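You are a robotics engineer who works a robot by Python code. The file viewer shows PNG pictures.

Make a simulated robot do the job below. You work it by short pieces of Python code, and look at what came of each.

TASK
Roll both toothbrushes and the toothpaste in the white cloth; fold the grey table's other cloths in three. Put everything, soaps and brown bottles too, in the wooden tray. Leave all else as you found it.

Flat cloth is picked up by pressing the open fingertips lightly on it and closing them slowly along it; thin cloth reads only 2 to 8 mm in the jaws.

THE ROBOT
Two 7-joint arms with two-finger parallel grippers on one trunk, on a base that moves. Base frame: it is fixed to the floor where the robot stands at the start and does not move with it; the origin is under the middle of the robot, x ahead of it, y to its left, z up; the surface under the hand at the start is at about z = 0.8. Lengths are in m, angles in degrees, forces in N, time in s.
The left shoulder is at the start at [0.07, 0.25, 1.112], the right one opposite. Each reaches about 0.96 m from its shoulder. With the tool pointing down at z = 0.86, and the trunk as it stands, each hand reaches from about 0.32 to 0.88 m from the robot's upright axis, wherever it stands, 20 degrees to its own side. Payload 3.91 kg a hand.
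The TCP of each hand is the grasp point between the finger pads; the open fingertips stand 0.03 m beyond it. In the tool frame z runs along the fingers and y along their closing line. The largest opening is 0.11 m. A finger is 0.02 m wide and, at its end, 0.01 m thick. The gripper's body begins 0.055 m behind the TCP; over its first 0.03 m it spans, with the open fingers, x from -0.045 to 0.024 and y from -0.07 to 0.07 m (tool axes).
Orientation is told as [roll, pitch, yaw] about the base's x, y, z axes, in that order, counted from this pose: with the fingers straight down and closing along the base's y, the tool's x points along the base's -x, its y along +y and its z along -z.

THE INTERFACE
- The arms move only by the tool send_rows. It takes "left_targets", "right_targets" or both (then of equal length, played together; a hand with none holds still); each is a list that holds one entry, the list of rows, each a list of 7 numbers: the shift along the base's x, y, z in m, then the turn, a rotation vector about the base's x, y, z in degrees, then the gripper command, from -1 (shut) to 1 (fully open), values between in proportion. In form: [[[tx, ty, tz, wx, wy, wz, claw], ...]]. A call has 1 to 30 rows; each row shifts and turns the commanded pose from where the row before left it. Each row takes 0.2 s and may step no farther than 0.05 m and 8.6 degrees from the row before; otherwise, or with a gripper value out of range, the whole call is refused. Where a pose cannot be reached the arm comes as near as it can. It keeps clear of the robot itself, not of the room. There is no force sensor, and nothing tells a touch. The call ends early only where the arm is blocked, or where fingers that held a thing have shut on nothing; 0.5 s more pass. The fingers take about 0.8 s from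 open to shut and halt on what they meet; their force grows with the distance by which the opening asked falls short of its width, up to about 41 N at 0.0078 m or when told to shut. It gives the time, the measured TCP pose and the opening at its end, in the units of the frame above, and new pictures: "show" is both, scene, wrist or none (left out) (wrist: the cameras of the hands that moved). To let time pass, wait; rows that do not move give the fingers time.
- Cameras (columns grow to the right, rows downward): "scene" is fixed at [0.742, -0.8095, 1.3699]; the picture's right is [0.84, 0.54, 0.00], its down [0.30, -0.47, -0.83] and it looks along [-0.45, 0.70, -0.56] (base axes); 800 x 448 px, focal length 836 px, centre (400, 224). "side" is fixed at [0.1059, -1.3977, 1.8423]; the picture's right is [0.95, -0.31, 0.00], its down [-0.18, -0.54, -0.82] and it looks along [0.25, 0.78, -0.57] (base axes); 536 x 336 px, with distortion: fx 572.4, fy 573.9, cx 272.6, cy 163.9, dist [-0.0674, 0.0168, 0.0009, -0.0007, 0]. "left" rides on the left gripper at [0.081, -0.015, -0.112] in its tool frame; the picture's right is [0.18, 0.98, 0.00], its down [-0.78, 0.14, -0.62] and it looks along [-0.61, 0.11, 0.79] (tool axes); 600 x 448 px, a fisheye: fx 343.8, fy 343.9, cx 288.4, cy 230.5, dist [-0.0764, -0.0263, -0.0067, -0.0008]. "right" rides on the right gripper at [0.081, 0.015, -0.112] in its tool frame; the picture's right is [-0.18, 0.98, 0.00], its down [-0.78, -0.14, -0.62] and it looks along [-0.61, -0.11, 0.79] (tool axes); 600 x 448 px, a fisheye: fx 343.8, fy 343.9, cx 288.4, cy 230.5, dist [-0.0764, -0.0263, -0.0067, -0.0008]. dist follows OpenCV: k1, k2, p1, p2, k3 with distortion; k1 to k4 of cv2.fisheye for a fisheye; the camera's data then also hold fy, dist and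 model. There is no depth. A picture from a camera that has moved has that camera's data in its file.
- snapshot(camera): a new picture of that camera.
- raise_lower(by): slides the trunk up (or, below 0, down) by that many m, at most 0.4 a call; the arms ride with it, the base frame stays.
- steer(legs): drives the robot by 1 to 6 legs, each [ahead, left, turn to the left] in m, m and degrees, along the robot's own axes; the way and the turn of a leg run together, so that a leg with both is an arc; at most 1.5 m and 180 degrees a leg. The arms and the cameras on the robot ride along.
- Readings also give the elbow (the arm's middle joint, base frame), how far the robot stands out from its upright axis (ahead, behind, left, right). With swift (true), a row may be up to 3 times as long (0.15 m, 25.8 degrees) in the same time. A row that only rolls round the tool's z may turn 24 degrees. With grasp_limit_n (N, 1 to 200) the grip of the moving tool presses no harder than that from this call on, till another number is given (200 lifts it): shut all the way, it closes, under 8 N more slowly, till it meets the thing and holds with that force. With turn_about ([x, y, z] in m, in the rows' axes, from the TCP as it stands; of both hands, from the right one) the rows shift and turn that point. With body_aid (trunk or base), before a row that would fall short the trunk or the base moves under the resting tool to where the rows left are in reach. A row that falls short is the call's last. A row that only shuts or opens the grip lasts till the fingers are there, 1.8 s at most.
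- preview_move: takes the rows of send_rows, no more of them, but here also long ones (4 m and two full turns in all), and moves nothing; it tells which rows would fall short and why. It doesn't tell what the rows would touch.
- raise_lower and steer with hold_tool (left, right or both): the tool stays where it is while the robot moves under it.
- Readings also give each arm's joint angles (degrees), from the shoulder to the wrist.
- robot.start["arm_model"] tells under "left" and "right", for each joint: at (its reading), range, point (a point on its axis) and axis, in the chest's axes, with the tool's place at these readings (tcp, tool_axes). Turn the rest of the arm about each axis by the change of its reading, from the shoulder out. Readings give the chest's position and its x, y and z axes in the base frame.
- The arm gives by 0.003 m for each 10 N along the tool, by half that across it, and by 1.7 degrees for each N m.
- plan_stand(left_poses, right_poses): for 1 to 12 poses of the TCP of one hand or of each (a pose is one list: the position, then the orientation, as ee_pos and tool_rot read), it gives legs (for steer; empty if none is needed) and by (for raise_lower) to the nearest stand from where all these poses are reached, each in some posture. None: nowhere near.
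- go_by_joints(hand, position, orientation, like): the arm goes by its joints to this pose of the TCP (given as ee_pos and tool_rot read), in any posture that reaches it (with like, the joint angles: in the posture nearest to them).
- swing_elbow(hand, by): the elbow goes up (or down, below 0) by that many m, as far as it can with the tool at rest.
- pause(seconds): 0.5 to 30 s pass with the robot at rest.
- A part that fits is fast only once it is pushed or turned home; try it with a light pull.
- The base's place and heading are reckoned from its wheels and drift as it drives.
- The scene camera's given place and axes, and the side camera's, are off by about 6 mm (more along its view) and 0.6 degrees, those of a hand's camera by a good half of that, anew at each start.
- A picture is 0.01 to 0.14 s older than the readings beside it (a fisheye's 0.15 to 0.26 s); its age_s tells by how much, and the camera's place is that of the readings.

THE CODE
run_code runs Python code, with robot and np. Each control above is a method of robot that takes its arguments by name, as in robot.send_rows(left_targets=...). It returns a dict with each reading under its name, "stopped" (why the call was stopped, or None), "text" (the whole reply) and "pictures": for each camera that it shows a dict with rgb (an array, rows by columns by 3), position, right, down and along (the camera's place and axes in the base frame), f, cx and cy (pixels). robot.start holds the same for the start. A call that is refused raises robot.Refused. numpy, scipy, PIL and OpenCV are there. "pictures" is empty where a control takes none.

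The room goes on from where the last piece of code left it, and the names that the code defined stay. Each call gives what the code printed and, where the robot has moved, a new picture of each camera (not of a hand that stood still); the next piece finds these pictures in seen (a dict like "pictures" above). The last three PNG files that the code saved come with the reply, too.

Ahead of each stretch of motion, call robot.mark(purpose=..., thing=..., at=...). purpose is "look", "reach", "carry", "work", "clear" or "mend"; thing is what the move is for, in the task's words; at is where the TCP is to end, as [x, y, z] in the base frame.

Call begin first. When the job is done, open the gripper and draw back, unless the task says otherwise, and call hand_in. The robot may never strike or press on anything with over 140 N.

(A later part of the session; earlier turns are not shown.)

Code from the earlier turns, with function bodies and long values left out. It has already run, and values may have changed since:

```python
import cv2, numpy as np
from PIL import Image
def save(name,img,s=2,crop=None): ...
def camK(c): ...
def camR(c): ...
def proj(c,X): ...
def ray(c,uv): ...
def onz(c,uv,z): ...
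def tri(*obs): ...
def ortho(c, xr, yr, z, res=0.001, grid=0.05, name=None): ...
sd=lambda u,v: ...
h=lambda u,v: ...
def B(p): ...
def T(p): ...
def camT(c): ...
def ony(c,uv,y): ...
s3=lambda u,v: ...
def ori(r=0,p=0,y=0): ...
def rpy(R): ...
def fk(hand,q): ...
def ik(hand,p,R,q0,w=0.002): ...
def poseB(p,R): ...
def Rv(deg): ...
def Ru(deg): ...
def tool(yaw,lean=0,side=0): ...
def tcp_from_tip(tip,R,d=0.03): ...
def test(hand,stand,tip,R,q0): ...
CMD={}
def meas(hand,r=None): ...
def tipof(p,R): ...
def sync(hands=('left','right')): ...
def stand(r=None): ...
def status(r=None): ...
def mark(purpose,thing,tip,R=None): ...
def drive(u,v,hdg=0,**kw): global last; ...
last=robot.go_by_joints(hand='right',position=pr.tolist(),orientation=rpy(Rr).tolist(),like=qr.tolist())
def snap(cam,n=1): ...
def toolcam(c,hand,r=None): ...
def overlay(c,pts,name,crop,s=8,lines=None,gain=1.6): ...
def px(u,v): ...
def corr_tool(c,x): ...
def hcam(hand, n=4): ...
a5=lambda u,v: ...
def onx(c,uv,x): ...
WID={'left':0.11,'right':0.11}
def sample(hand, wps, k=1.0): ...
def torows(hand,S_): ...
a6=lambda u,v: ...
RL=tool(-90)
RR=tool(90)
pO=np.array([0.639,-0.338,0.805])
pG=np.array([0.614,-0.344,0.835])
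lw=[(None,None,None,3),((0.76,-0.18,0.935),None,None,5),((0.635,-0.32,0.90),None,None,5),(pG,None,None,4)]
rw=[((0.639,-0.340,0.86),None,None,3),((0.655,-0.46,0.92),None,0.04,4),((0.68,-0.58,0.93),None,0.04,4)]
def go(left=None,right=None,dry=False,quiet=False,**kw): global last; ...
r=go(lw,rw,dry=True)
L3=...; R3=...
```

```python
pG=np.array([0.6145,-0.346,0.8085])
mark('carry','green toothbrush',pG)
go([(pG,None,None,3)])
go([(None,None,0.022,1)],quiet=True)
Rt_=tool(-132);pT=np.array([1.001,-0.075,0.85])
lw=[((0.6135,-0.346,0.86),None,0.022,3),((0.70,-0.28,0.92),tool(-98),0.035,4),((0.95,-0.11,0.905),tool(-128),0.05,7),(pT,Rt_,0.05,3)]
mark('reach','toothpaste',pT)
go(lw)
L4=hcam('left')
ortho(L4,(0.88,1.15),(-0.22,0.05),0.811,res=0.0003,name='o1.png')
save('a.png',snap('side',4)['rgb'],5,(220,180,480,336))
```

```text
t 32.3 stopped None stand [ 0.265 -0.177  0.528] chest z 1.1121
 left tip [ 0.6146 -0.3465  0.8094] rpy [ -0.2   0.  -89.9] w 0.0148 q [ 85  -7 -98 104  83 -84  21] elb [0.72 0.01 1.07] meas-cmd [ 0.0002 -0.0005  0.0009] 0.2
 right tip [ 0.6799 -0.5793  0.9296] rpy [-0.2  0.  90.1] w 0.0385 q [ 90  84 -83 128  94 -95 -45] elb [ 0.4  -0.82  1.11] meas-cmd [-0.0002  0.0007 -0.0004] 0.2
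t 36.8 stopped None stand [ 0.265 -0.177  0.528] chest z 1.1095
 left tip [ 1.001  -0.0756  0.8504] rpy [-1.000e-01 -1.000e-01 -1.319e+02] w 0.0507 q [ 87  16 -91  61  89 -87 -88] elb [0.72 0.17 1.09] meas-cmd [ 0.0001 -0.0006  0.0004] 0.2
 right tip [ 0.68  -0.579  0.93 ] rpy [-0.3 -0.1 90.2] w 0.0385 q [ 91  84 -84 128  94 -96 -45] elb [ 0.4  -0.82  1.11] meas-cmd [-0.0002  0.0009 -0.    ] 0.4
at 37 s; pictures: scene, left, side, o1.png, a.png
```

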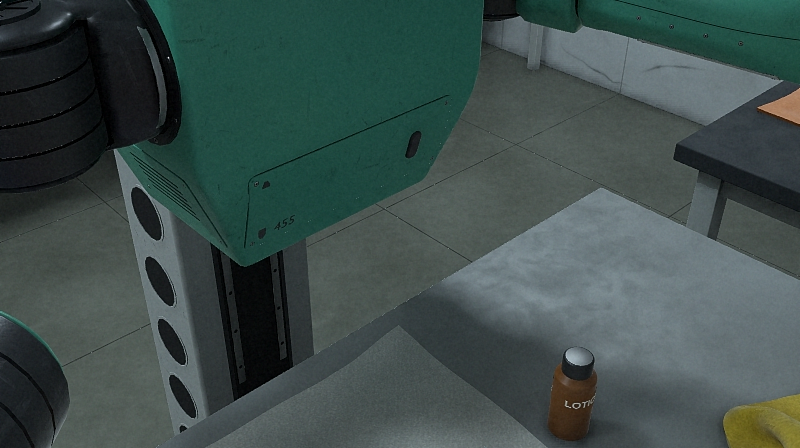

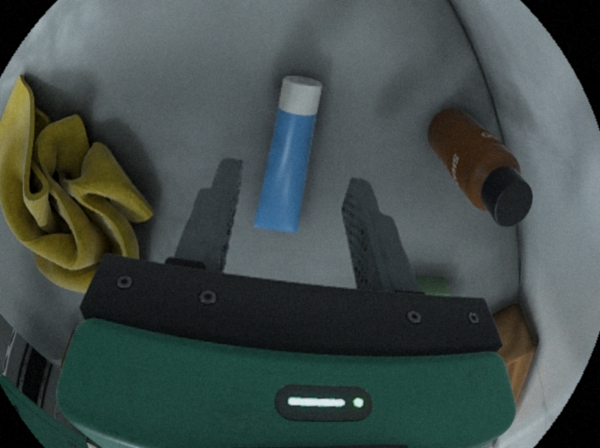

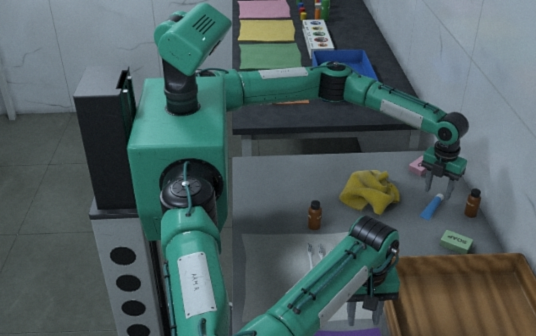

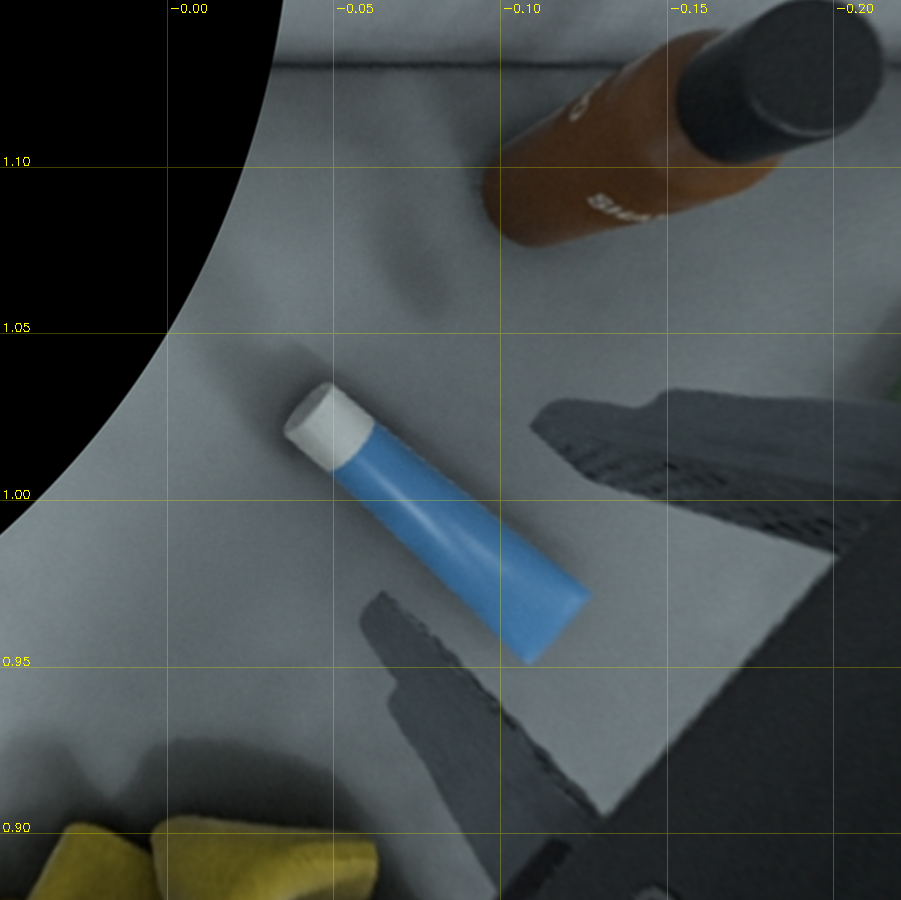

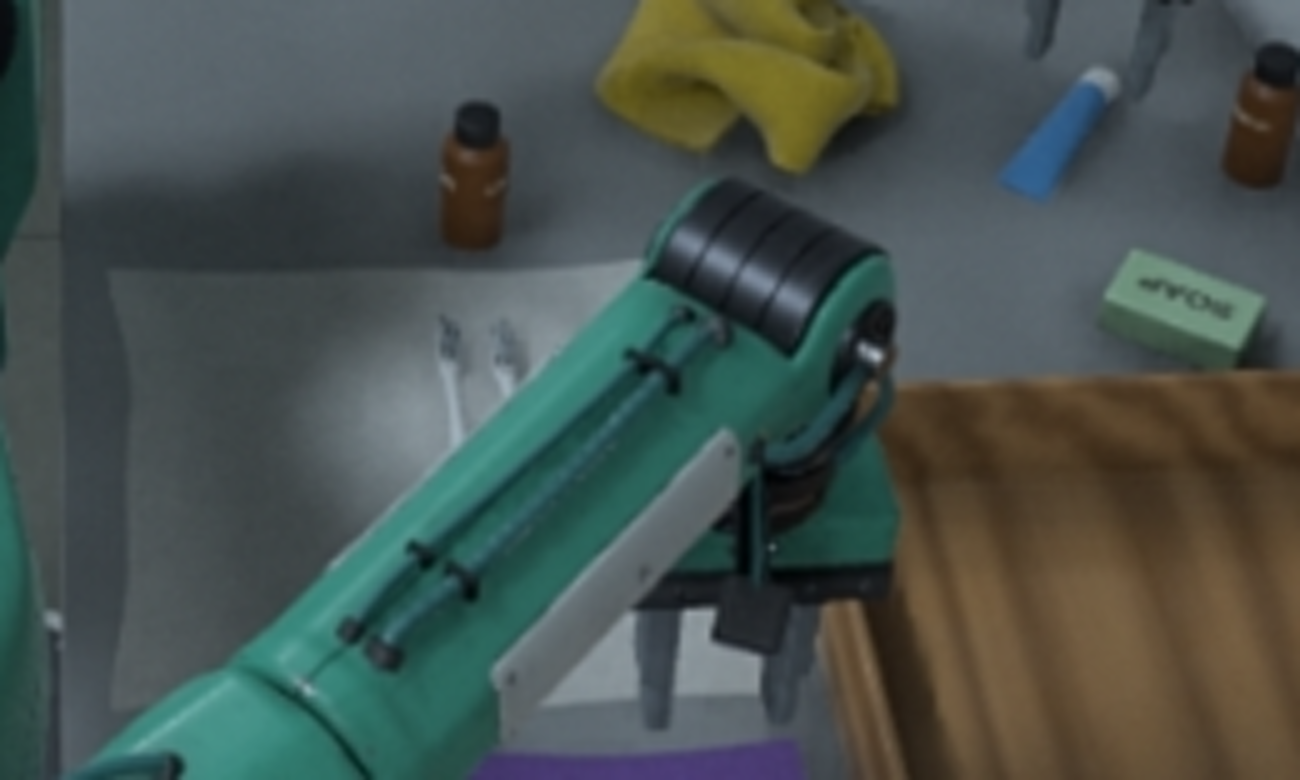

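```python
pT=np.array([1.000,-0.073,0.8055])
mark('reach','toothpaste',pT)
go([(pT,None,0.04,4)],quiet=True)
go([(None,None,0.0,1)],grasp_limit_n=6)
if 0.012<last['left_width']<0.03:
    pP=np.array([0.629,-0.297,0.85])
    mark('carry','toothpaste',pP)
    go([((0.992,-0.08,0.87),None,None,3),((0.86,-0.17,0.92),tool(-115),None,4),((0.66,-0.285,0.895),tool(-92),None,6),(pP,RL,None,3)])
    L4=hcam('left')
    ortho(L4,(0.5,0.77),(-0.45,-0.15),0.81,res=0.0003,name='o1.png')
```

```text
t 39.7 stopped None stand [ 0.265 -0.177  0.528] chest z 1.1095
 left tip [ 0.9999 -0.0726  0.8061] rpy [ 0.000e+00 -1.000e-01 -1.319e+02] w 0.0226 q [ 84  16 -91  61  86 -84 -88] elb [0.72 0.17 1.07] meas-cmd [-0.      0.0004  0.0006] 0.2
 right tip [ 0.6799 -0.5791  0.9297] rpy [-0.2 -0.1 90.2] w 0.0385 q [ 91  84 -84 128  94 -96 -45] elb [ 0.4  -0.82  1.11] meas-cmd [-0.0002  0.0008 -0.0003] 0.3
t 43.6 stopped None stand [ 0.265 -0.177  0.528] chest z 1.1115
 left tip [ 0.6284 -0.2967  0.8507] rpy [ -0.1   0.1 -90.3] w 0.0226 q [ 87   1 -94 111  86 -87  19] elb [0.73 0.06 1.09] meas-cmd [-0.0005  0.0002  0.0007] 0.3
 right tip [ 0.6799 -0.5791  0.9298] rpy [-0.2  0.  90.1] w 0.0385 q [ 91  84 -84 128  94 -95 -45] elb [ 0.4  -0.82  1.11] meas-cmd [-0.0003  0.0009 -0.0002] 0.2
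at 44 s; pictures: scene, left, side, o1.png
```

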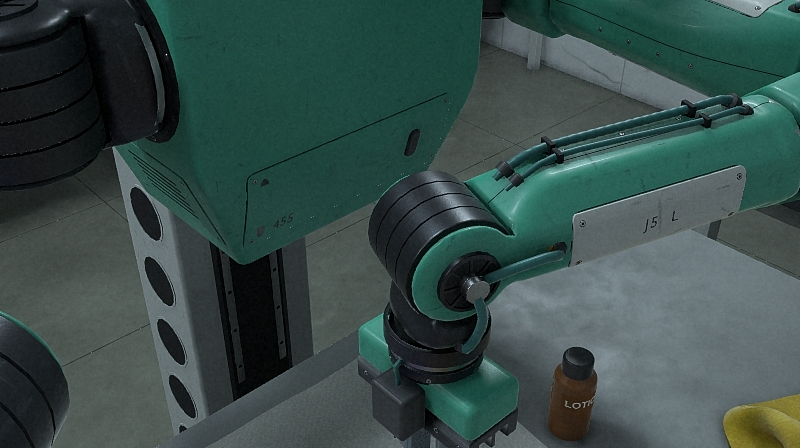

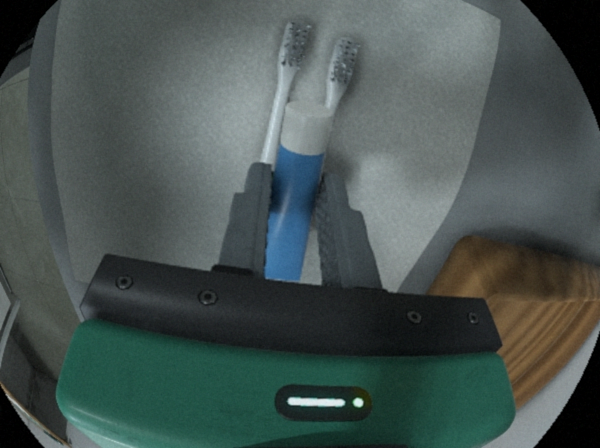

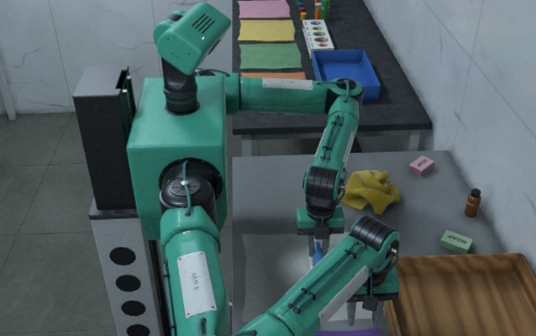

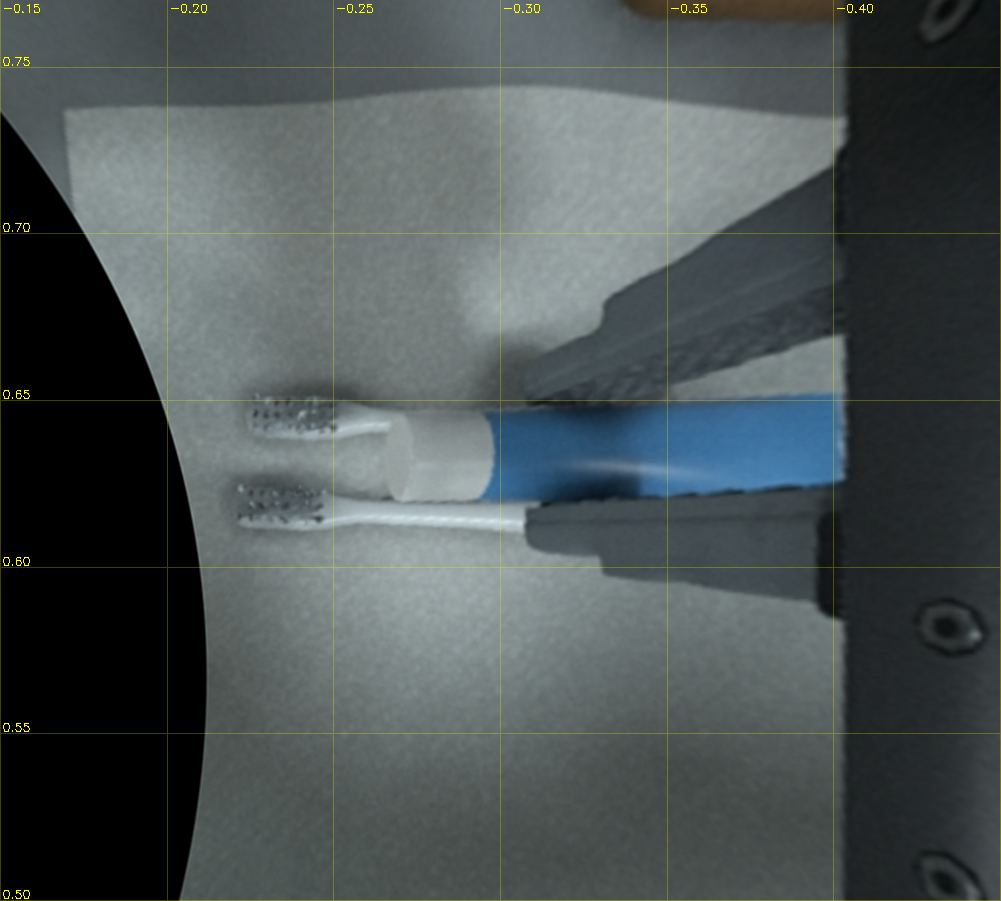

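```python
pP=np.array([0.6295,-0.297,0.8165])
mark('carry','toothpaste',pP)
go([(pP,None,None,3)],quiet=True)
go([(None,None,0.032,1)],quiet=True)
mark('reach','white cloth',(0.715,-0.235,0.90))
lw=[((0.632,-0.295,0.865),None,0.034,3),((0.70,-0.235,0.91),RL,0.04,4)]
rw=[((0.70,-0.40,0.91),RR,0.04,7)]
r=go(lw,rw,dry=True)
if 'every row' in r['text']:
    go(lw,rw)
    drive(0.06,-0.315,hold_tool='both')
    L4=hcam('left');R4=hcam('right')
    a=ortho(L4,(0.42,0.82),(-0.52,-0.1),0.804,res=0.0005);b=ortho(R4,(0.42,0.82),(-0.52,-0.1),0.804,res=0.0005)
    Image.fromarray(np.hstack([a,b])).save('o1.png')
```

```text
7 rows: every row is in reach
t 47.1 stopped None stand [ 0.265 -0.177  0.528] chest z 1.1112
 left tip [ 0.6996 -0.2348  0.9106] rpy [  0.   0. -90.] w 0.0387 q [ 92  12 -89 110  92 -91   8] elb [0.73 0.14 1.13] meas-cmd [-0.0004  0.0002  0.0006] 0.0
 right tip [ 0.6996 -0.3993  0.9104] rpy [-0.1 -0.1 90.1] w 0.0385 q [ 91  56 -87 130  92 -92 -16] elb [ 0.58 -0.75  1.11] meas-cmd [-0.0004  0.0006  0.0004] 0.2
t 52.8 stopped None stand [ 0.055 -0.315 -0.072] chest z 1.1162
 left tip [ 0.695  -0.2347  0.9105] rpy [  0.    0.1 -90.2] w 0.0387 q [ 91  25 -89  86  91 -91 -29] elb [0.5  0.08 1.12] meas-cmd [0. 0. 0.] 0.0
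 right tip [ 0.6948 -0.3992  0.91  ] rpy [ 0.   0.1 90. ] w 0.0385 q [ 90  24 -88  86  90 -92 -29] elb [ 0.49 -0.71  1.12] meas-cmd [0. 0. 0.] 0.0
at 53 s; pictures: scene, right, left, side, o1.png
```

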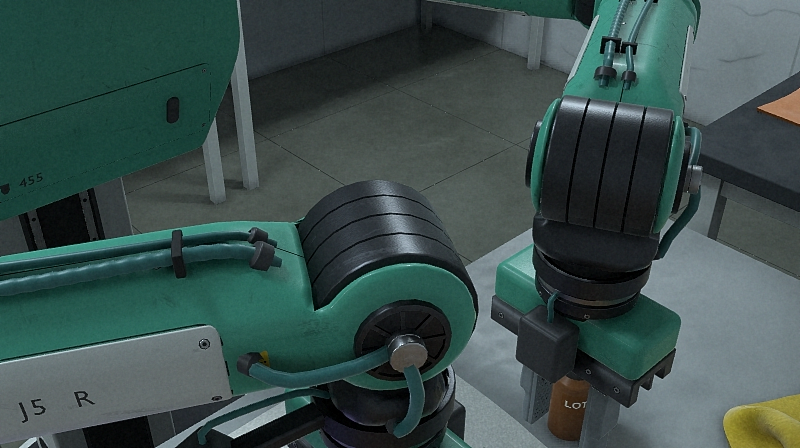

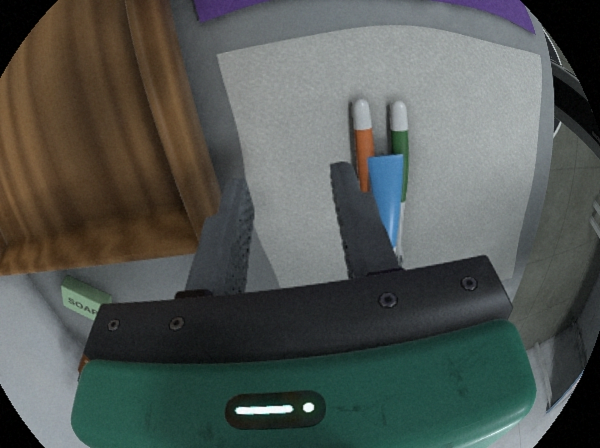

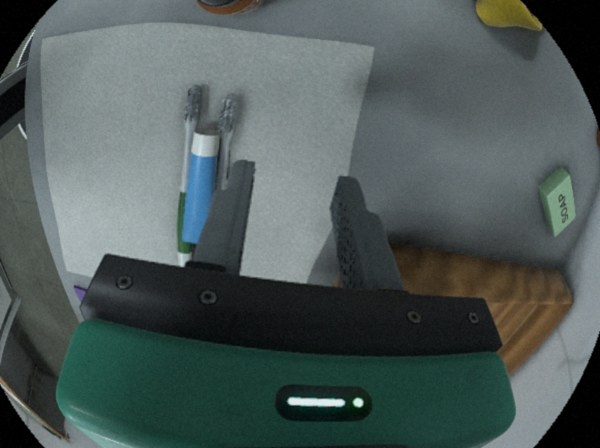

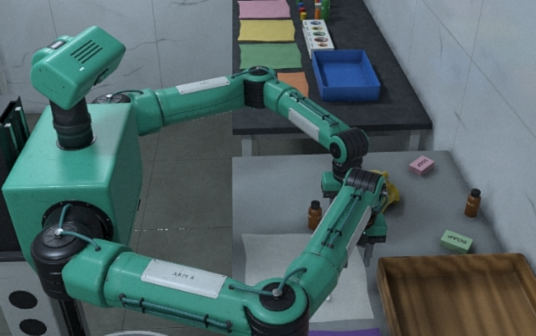

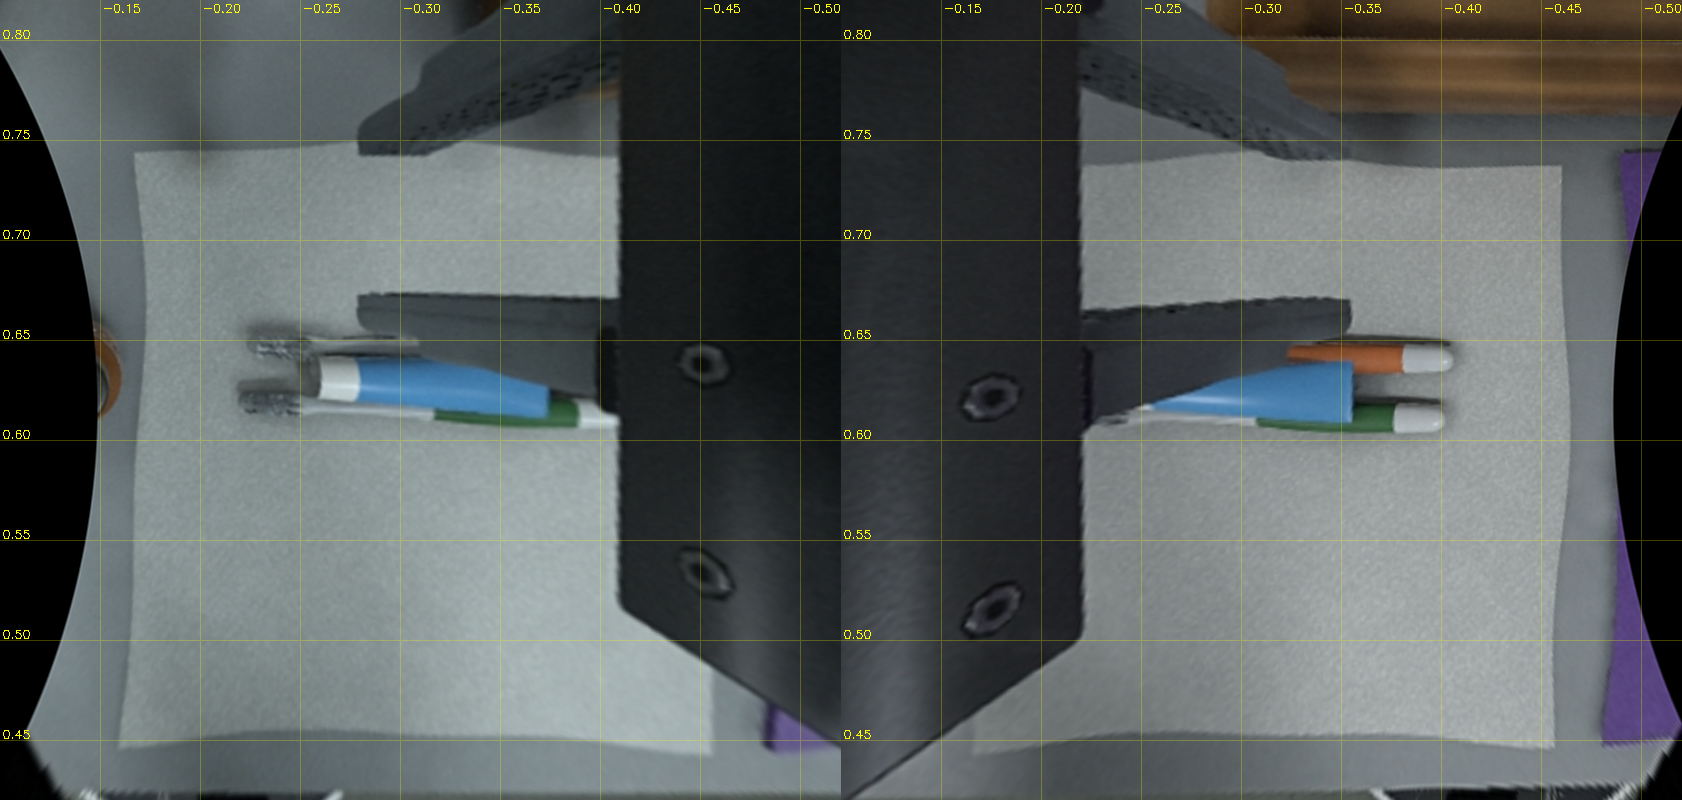

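```python
eL=np.array([0.719,-0.235,0.802]);eR=np.array([0.710,-0.392,0.798])
mark('reach','white cloth',eL)
go([(eL+[0,0,0.02],RL,0.038,4),(eL,RL,0.038,3)],[(eR+[0,0,0.02],RR,0.038,4),(eR,RR,0.038,3)])
def both(name='a.png',crop=(130,0,470,300),s=2.6):
    global LL,RRc
    LL=hcam('left');RRc=hcam('right')
    a=overlay(LL,[],None,crop,s,gain=1.3);b=overlay(RRc,[],None,crop,s,gain=1.3)
    Image.fromarray(np.hstack([a,b])).save(name)
both()
```

```text
t 55.8 stopped None stand [ 0.056 -0.315 -0.072] chest z 1.1157
 left tip [ 0.7192 -0.2357  0.8048] rpy [  0.3   0.2 -90.2] w 0.0377 q [ 83  22 -93  79  84 -83 -33] elb [0.5  0.06 1.07] meas-cmd [ 0.     -0.0008  0.0028] 0.4
 right tip [ 0.7094 -0.3925  0.7978] rpy [-0.1  0.  90. ] w 0.0385 q [ 82  22 -92  80  83 -84 -31] elb [ 0.5  -0.7   1.06] meas-cmd [-0.0006 -0.0005 -0.0002] 0.1
at 56 s; pictures: scene, right, left, side, a.png
```

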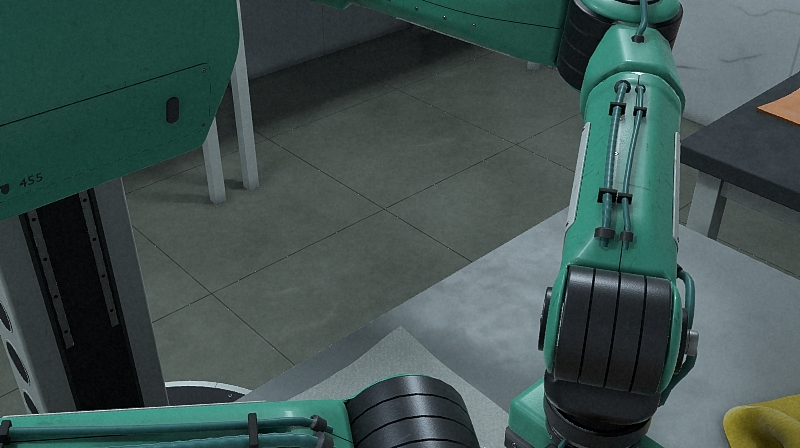

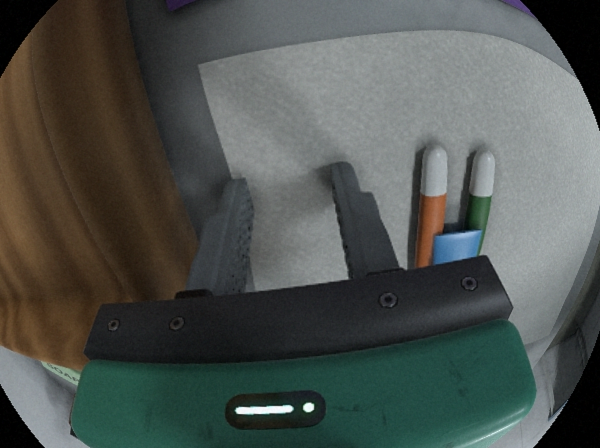

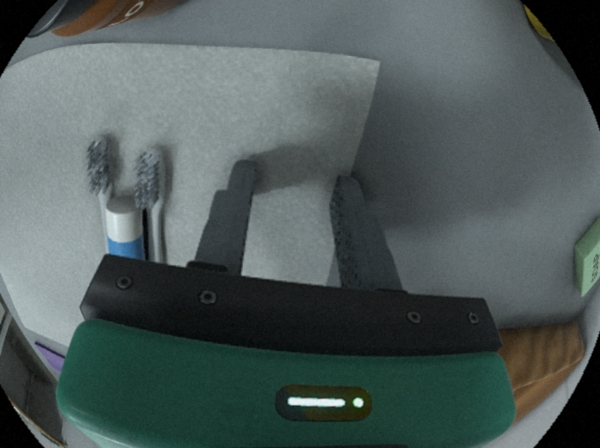

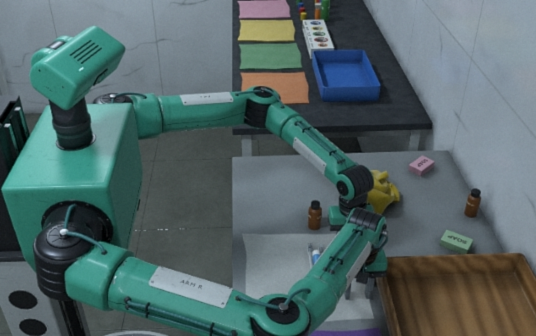

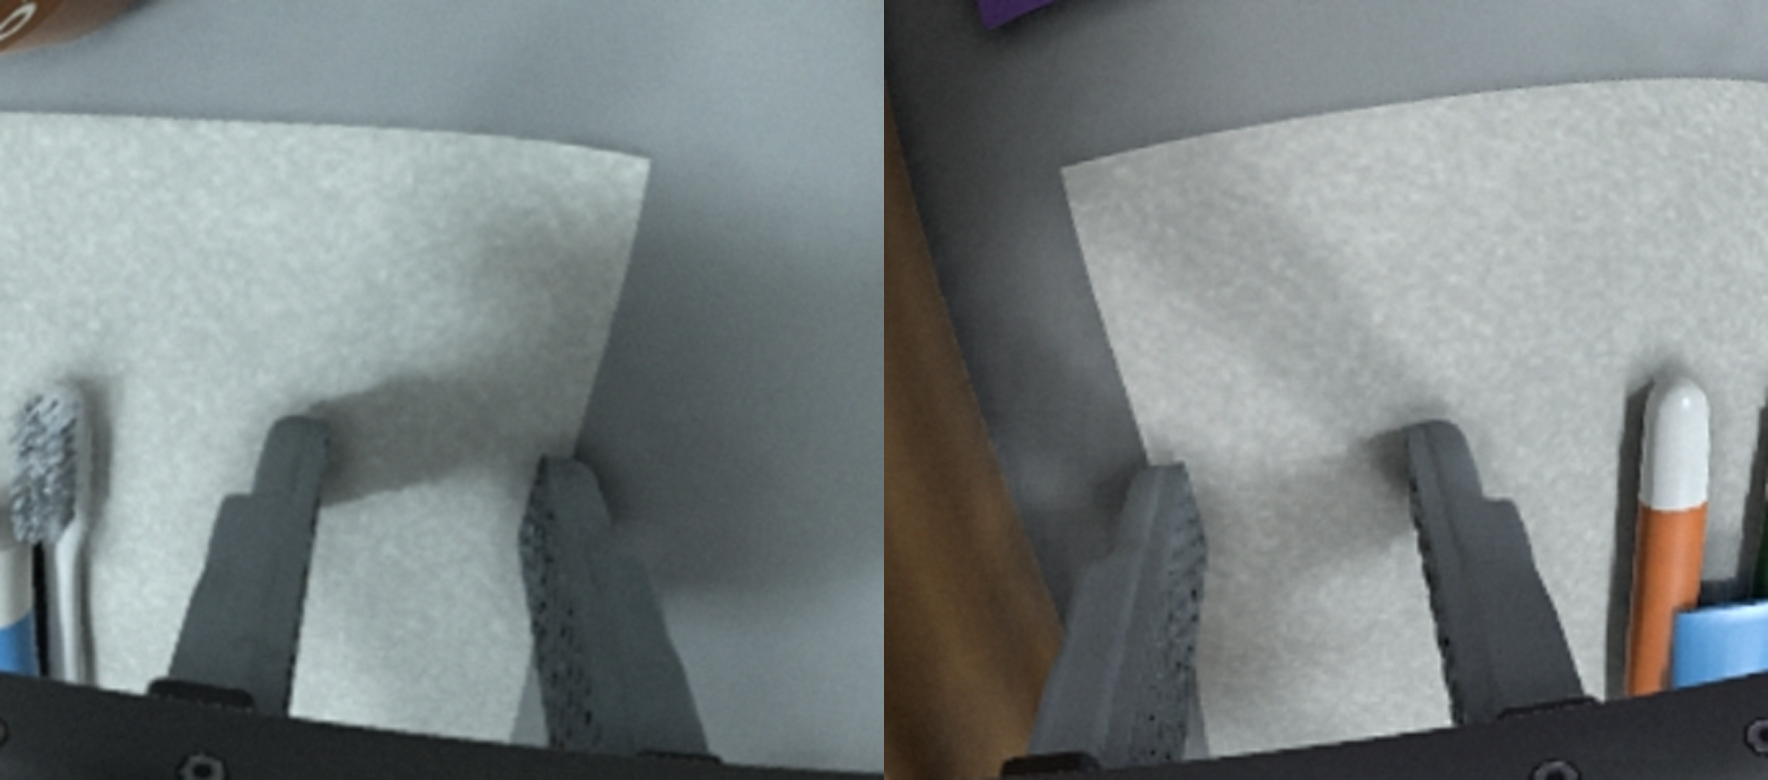

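```python
mark('work','white cloth',eL)
go(right=[(eR+[0,0,-0.004],None,None,2)])
dz=(meas('right')[0]-CMD['right'][0])[2]
if dz<0.0012: go(right=[(eR+[0,0,-0.0065],None,None,2)])
go([(None,None,0.013,5),(None,None,0.0,1),(None,None,0.0,2)],[(None,None,0.013,5),(None,None,0.0,1),(None,None,0.0,2)],grasp_limit_n=25)
both()
```

```text
t 56.7 stopped None stand [ 0.056 -0.315 -0.072] chest z 1.1159
 left tip [ 0.7191 -0.2356  0.8048] rpy [  0.3   0.2 -90.3] w 0.0377 q [ 83  22 -93  79  84 -83 -33] elb [0.5  0.06 1.07] meas-cmd [-0.     -0.0007  0.0028] 0.5
 right tip [ 0.7097 -0.3927  0.7975] rpy [-0.1 -0.2 90. ] w 0.0385 q [ 82  22 -92  80  83 -84 -32] elb [ 0.5  -0.7   1.06] meas-cmd [-0.0003 -0.0008  0.0035] 0.2
t 60.1 stopped None stand [ 0.056 -0.315 -0.072] chest z 1.1158
 left tip [ 0.7188 -0.2356  0.8049] rpy [  0.1  -0.3 -90. ] w 0.0018 q [ 83  22 -93  79  85 -83 -33] elb [0.5  0.06 1.07] meas-cmd [-0.0003 -0.0005  0.0029] 0.3
 right tip [ 0.7099 -0.3922  0.7977] rpy [-0.1 -0.1 90.2] w 0.0021 q [ 82  22 -92  80  83 -84 -32] elb [ 0.5  -0.7   1.06] meas-cmd [-0.0002 -0.0002  0.0037] 0.3
at 60 s; pictures: scene, right, left, side, a.png
```

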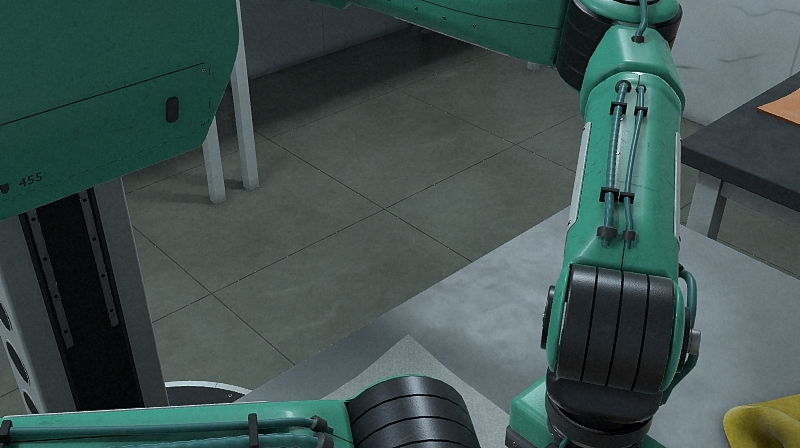

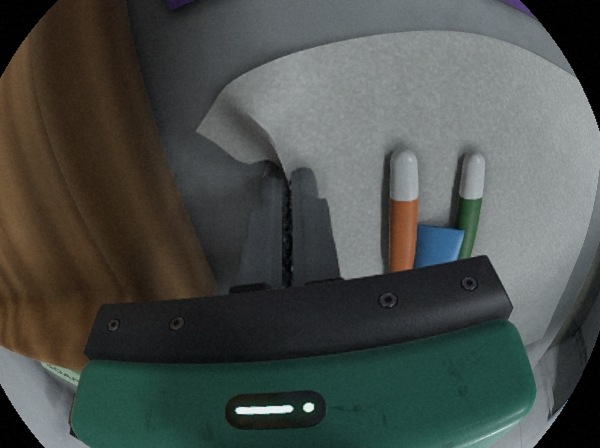

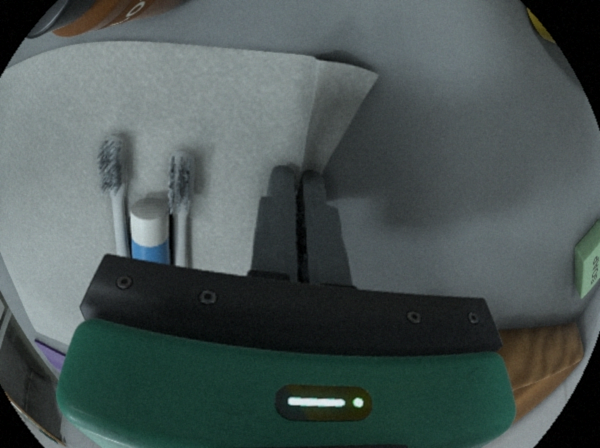

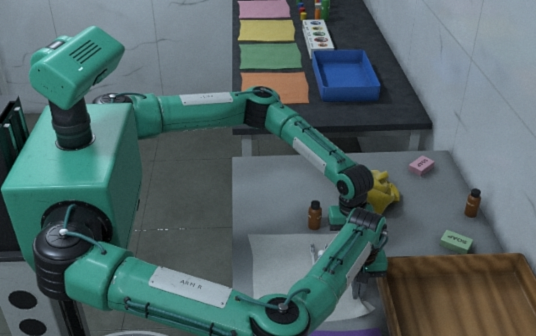

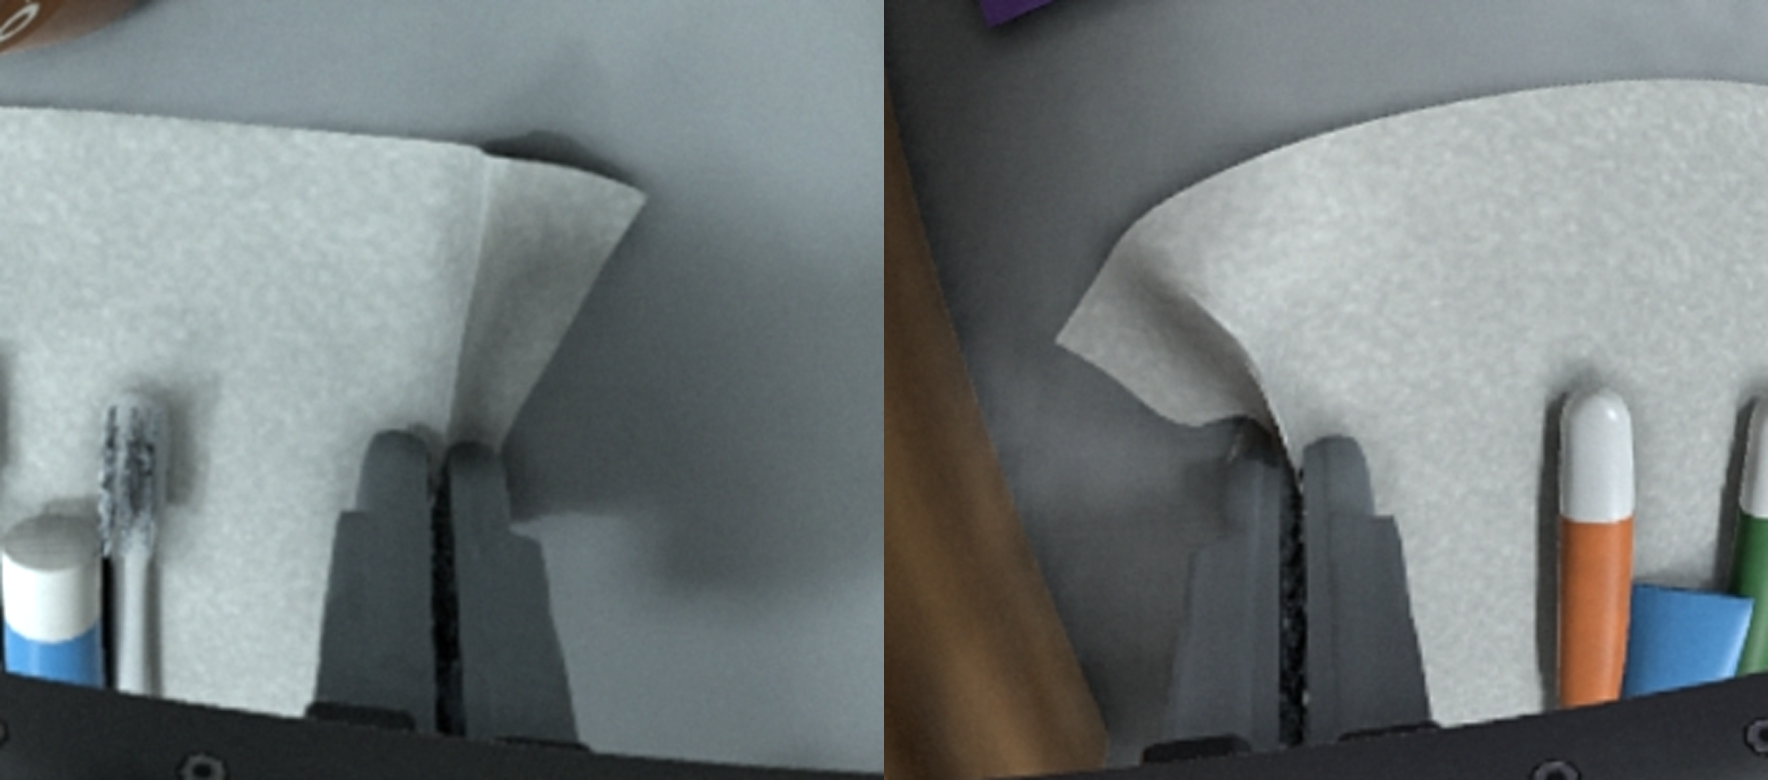

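```python
ZL,ZR=0.8035,0.7965   # table height as each arm reads it here
def o2(ur=(0.42,0.82),vr=(-0.52,-0.1),hgt=0.004,res=0.0005,name='o1.png'):
    a=ortho(LL,ur,vr,ZL+hgt,res=res);b=ortho(RRc,ur,vr,ZR+hgt,res=res)
    Image.fromarray(np.hstack([a,b])).save(name)
o2(hgt=0.009)
```

```text
at 60 s; pictures: o1.png
```

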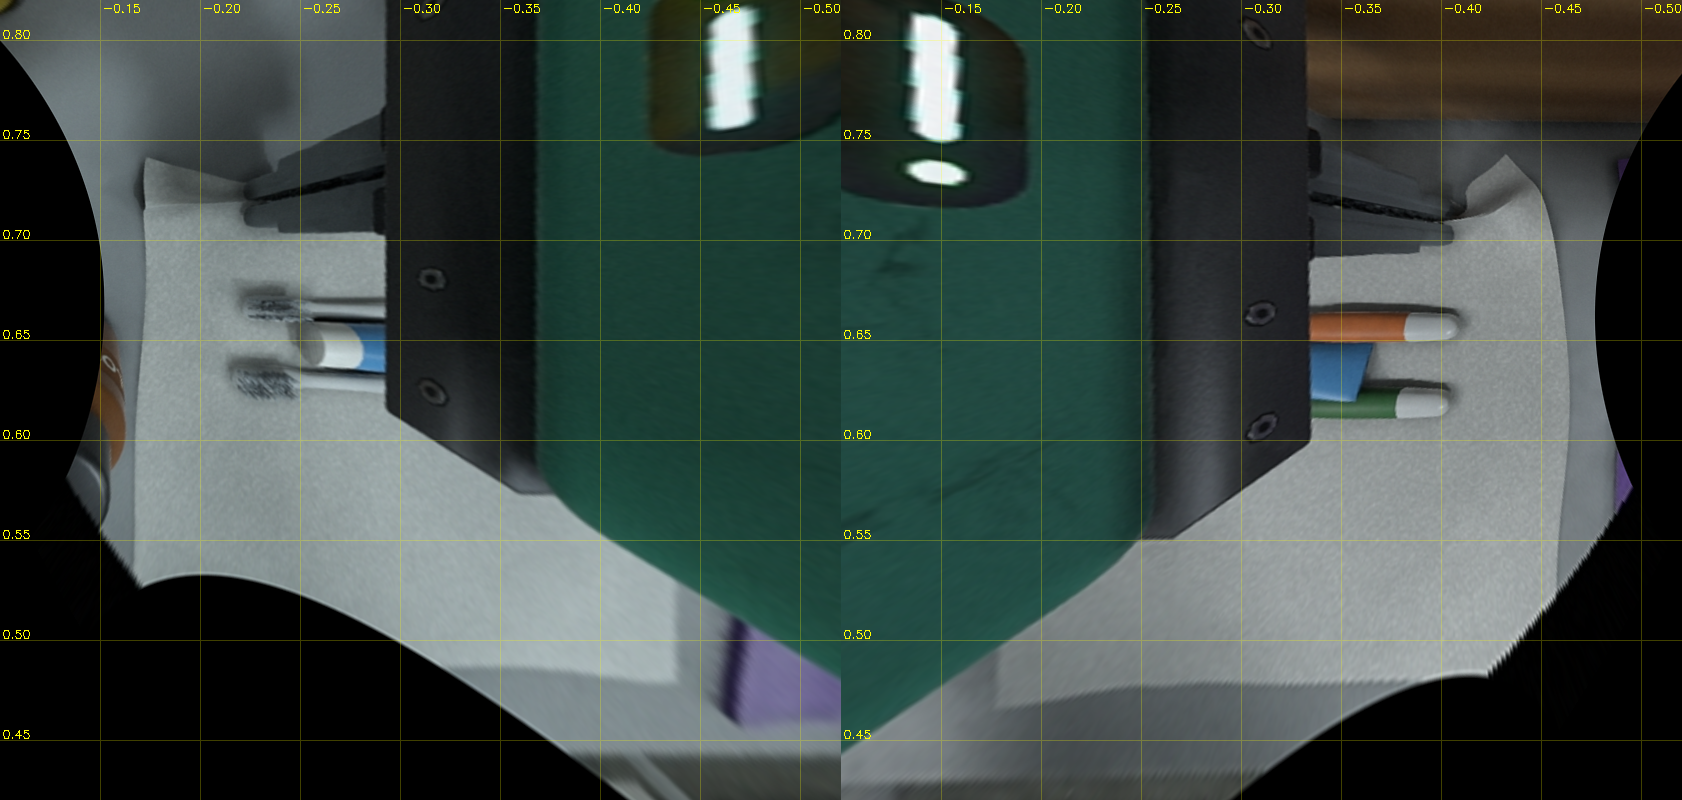

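```python
VL,VR,DU=-0.235,-0.392,-0.009
def two(seq,dry=False,**kw):
    # seq: (u, height, lean, width, rows) in the left arm's reading
    lw=[((u,VL,ZL+hh),tool(-90,ln),w,n) for u,hh,ln,w,n in seq]
    rw=[((u+DU,VR,ZR+hh),tool(90,ln),w,n) for u,hh,ln,w,n in seq]
    return go(lw,rw,dry=dry,**kw)
seq=[(0.706,0.028,-8,None,3),(0.672,0.052,-22,None,3),(0.632,0.048,-38,None,3),(0.598,0.026,-52,None,3)]
r=two(seq,dry=True)
if 'every row' in r['text']:
    mark('work','white cloth',(0.598,VL,0.83),tool(-90,-52))
    two(seq)
    both(crop=(60,0,540,320),s=1.9)
```

```text
12 rows: every row is in reach
t 63.0 stopped None stand [ 0.056 -0.315 -0.072] chest z 1.1163
 left tip [ 0.5977 -0.2354  0.8302] rpy [ 52.1   0.2 -90.1] w 0.0021 q [  81   31 -108  128   18  -91   17] elb [0.47 0.12 1.06] meas-cmd [-0.0003 -0.0005  0.0006] 0.2
 right tip [ 0.5877 -0.3929  0.823 ] rpy [-52.1  -0.   90. ] w 0.0021 q [  79   30 -108  128   17  -92   17] elb [ 0.47 -0.75  1.04] meas-cmd [-0.0014 -0.001   0.0004] 0.1
at 63 s; pictures: scene, right, left, side, a.png
```

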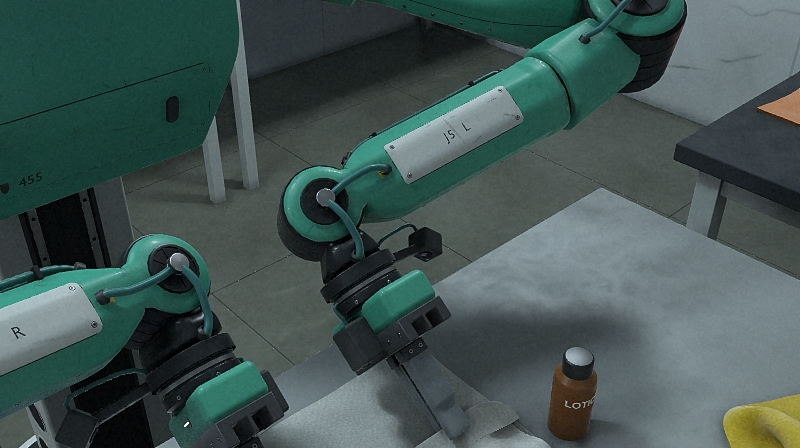

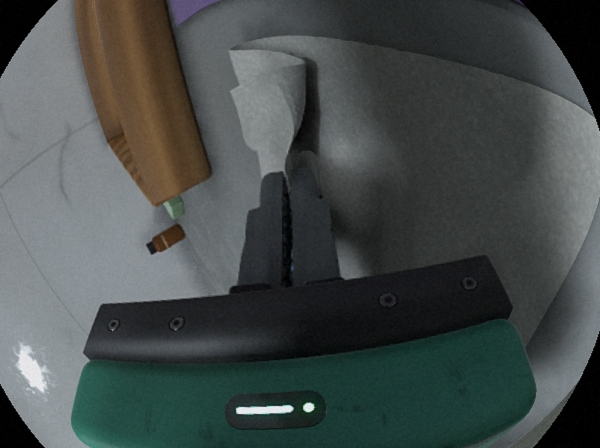

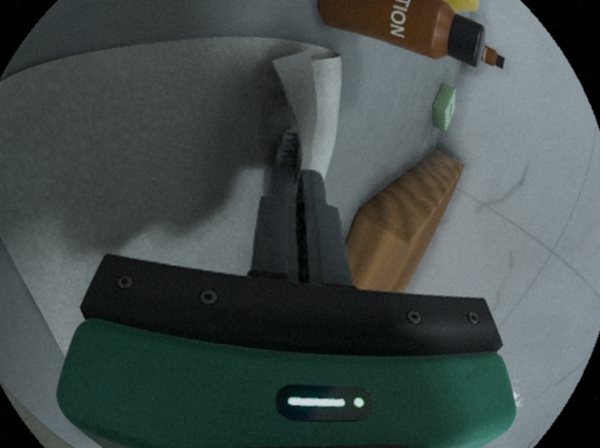

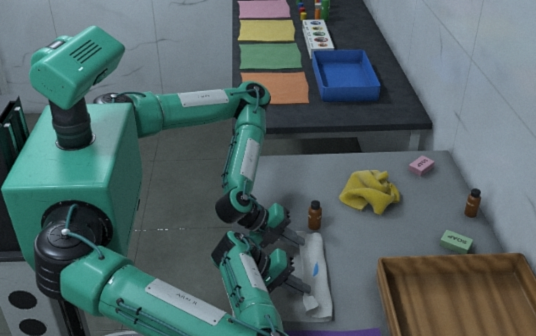

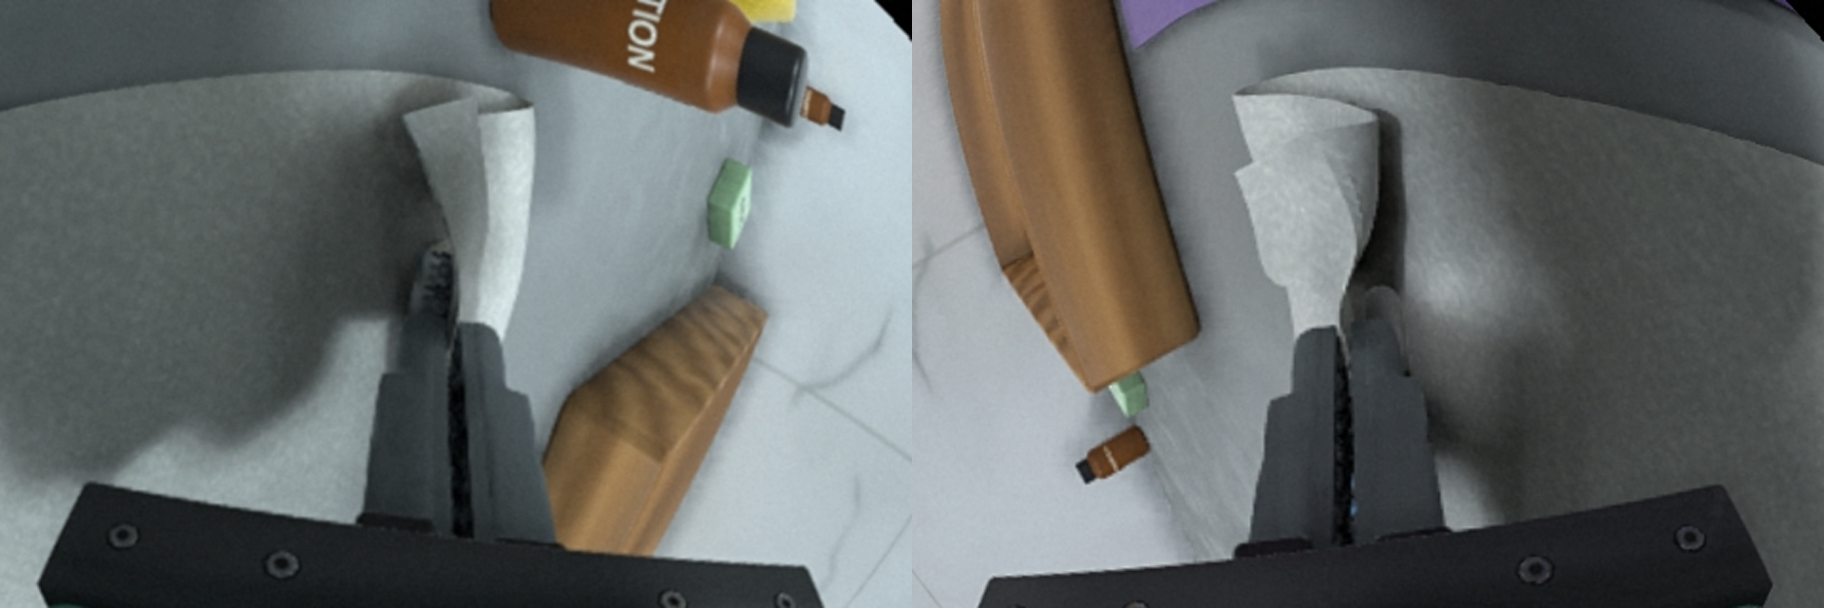

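```python
def sideview(name='b.png',crop=(230,190,390,336),s=8):
    global SS
    SS=snap('side',8); overlay(SS,[],name,crop,s,gain=1.25)
def sceneview(name='c.png',crop=(250,280,650,448),s=4):
    global SCc
    SCc=snap('scene',4); overlay(SCc,[],name,crop,s,gain=1.25)
sideview();sceneview()
ortho(SS,(0.42,0.82),(-0.52,-0.1),0.82,res=0.0005,name='o1.png')
```

```text
at 63 s; pictures: b.png, c.png, o1.png
```

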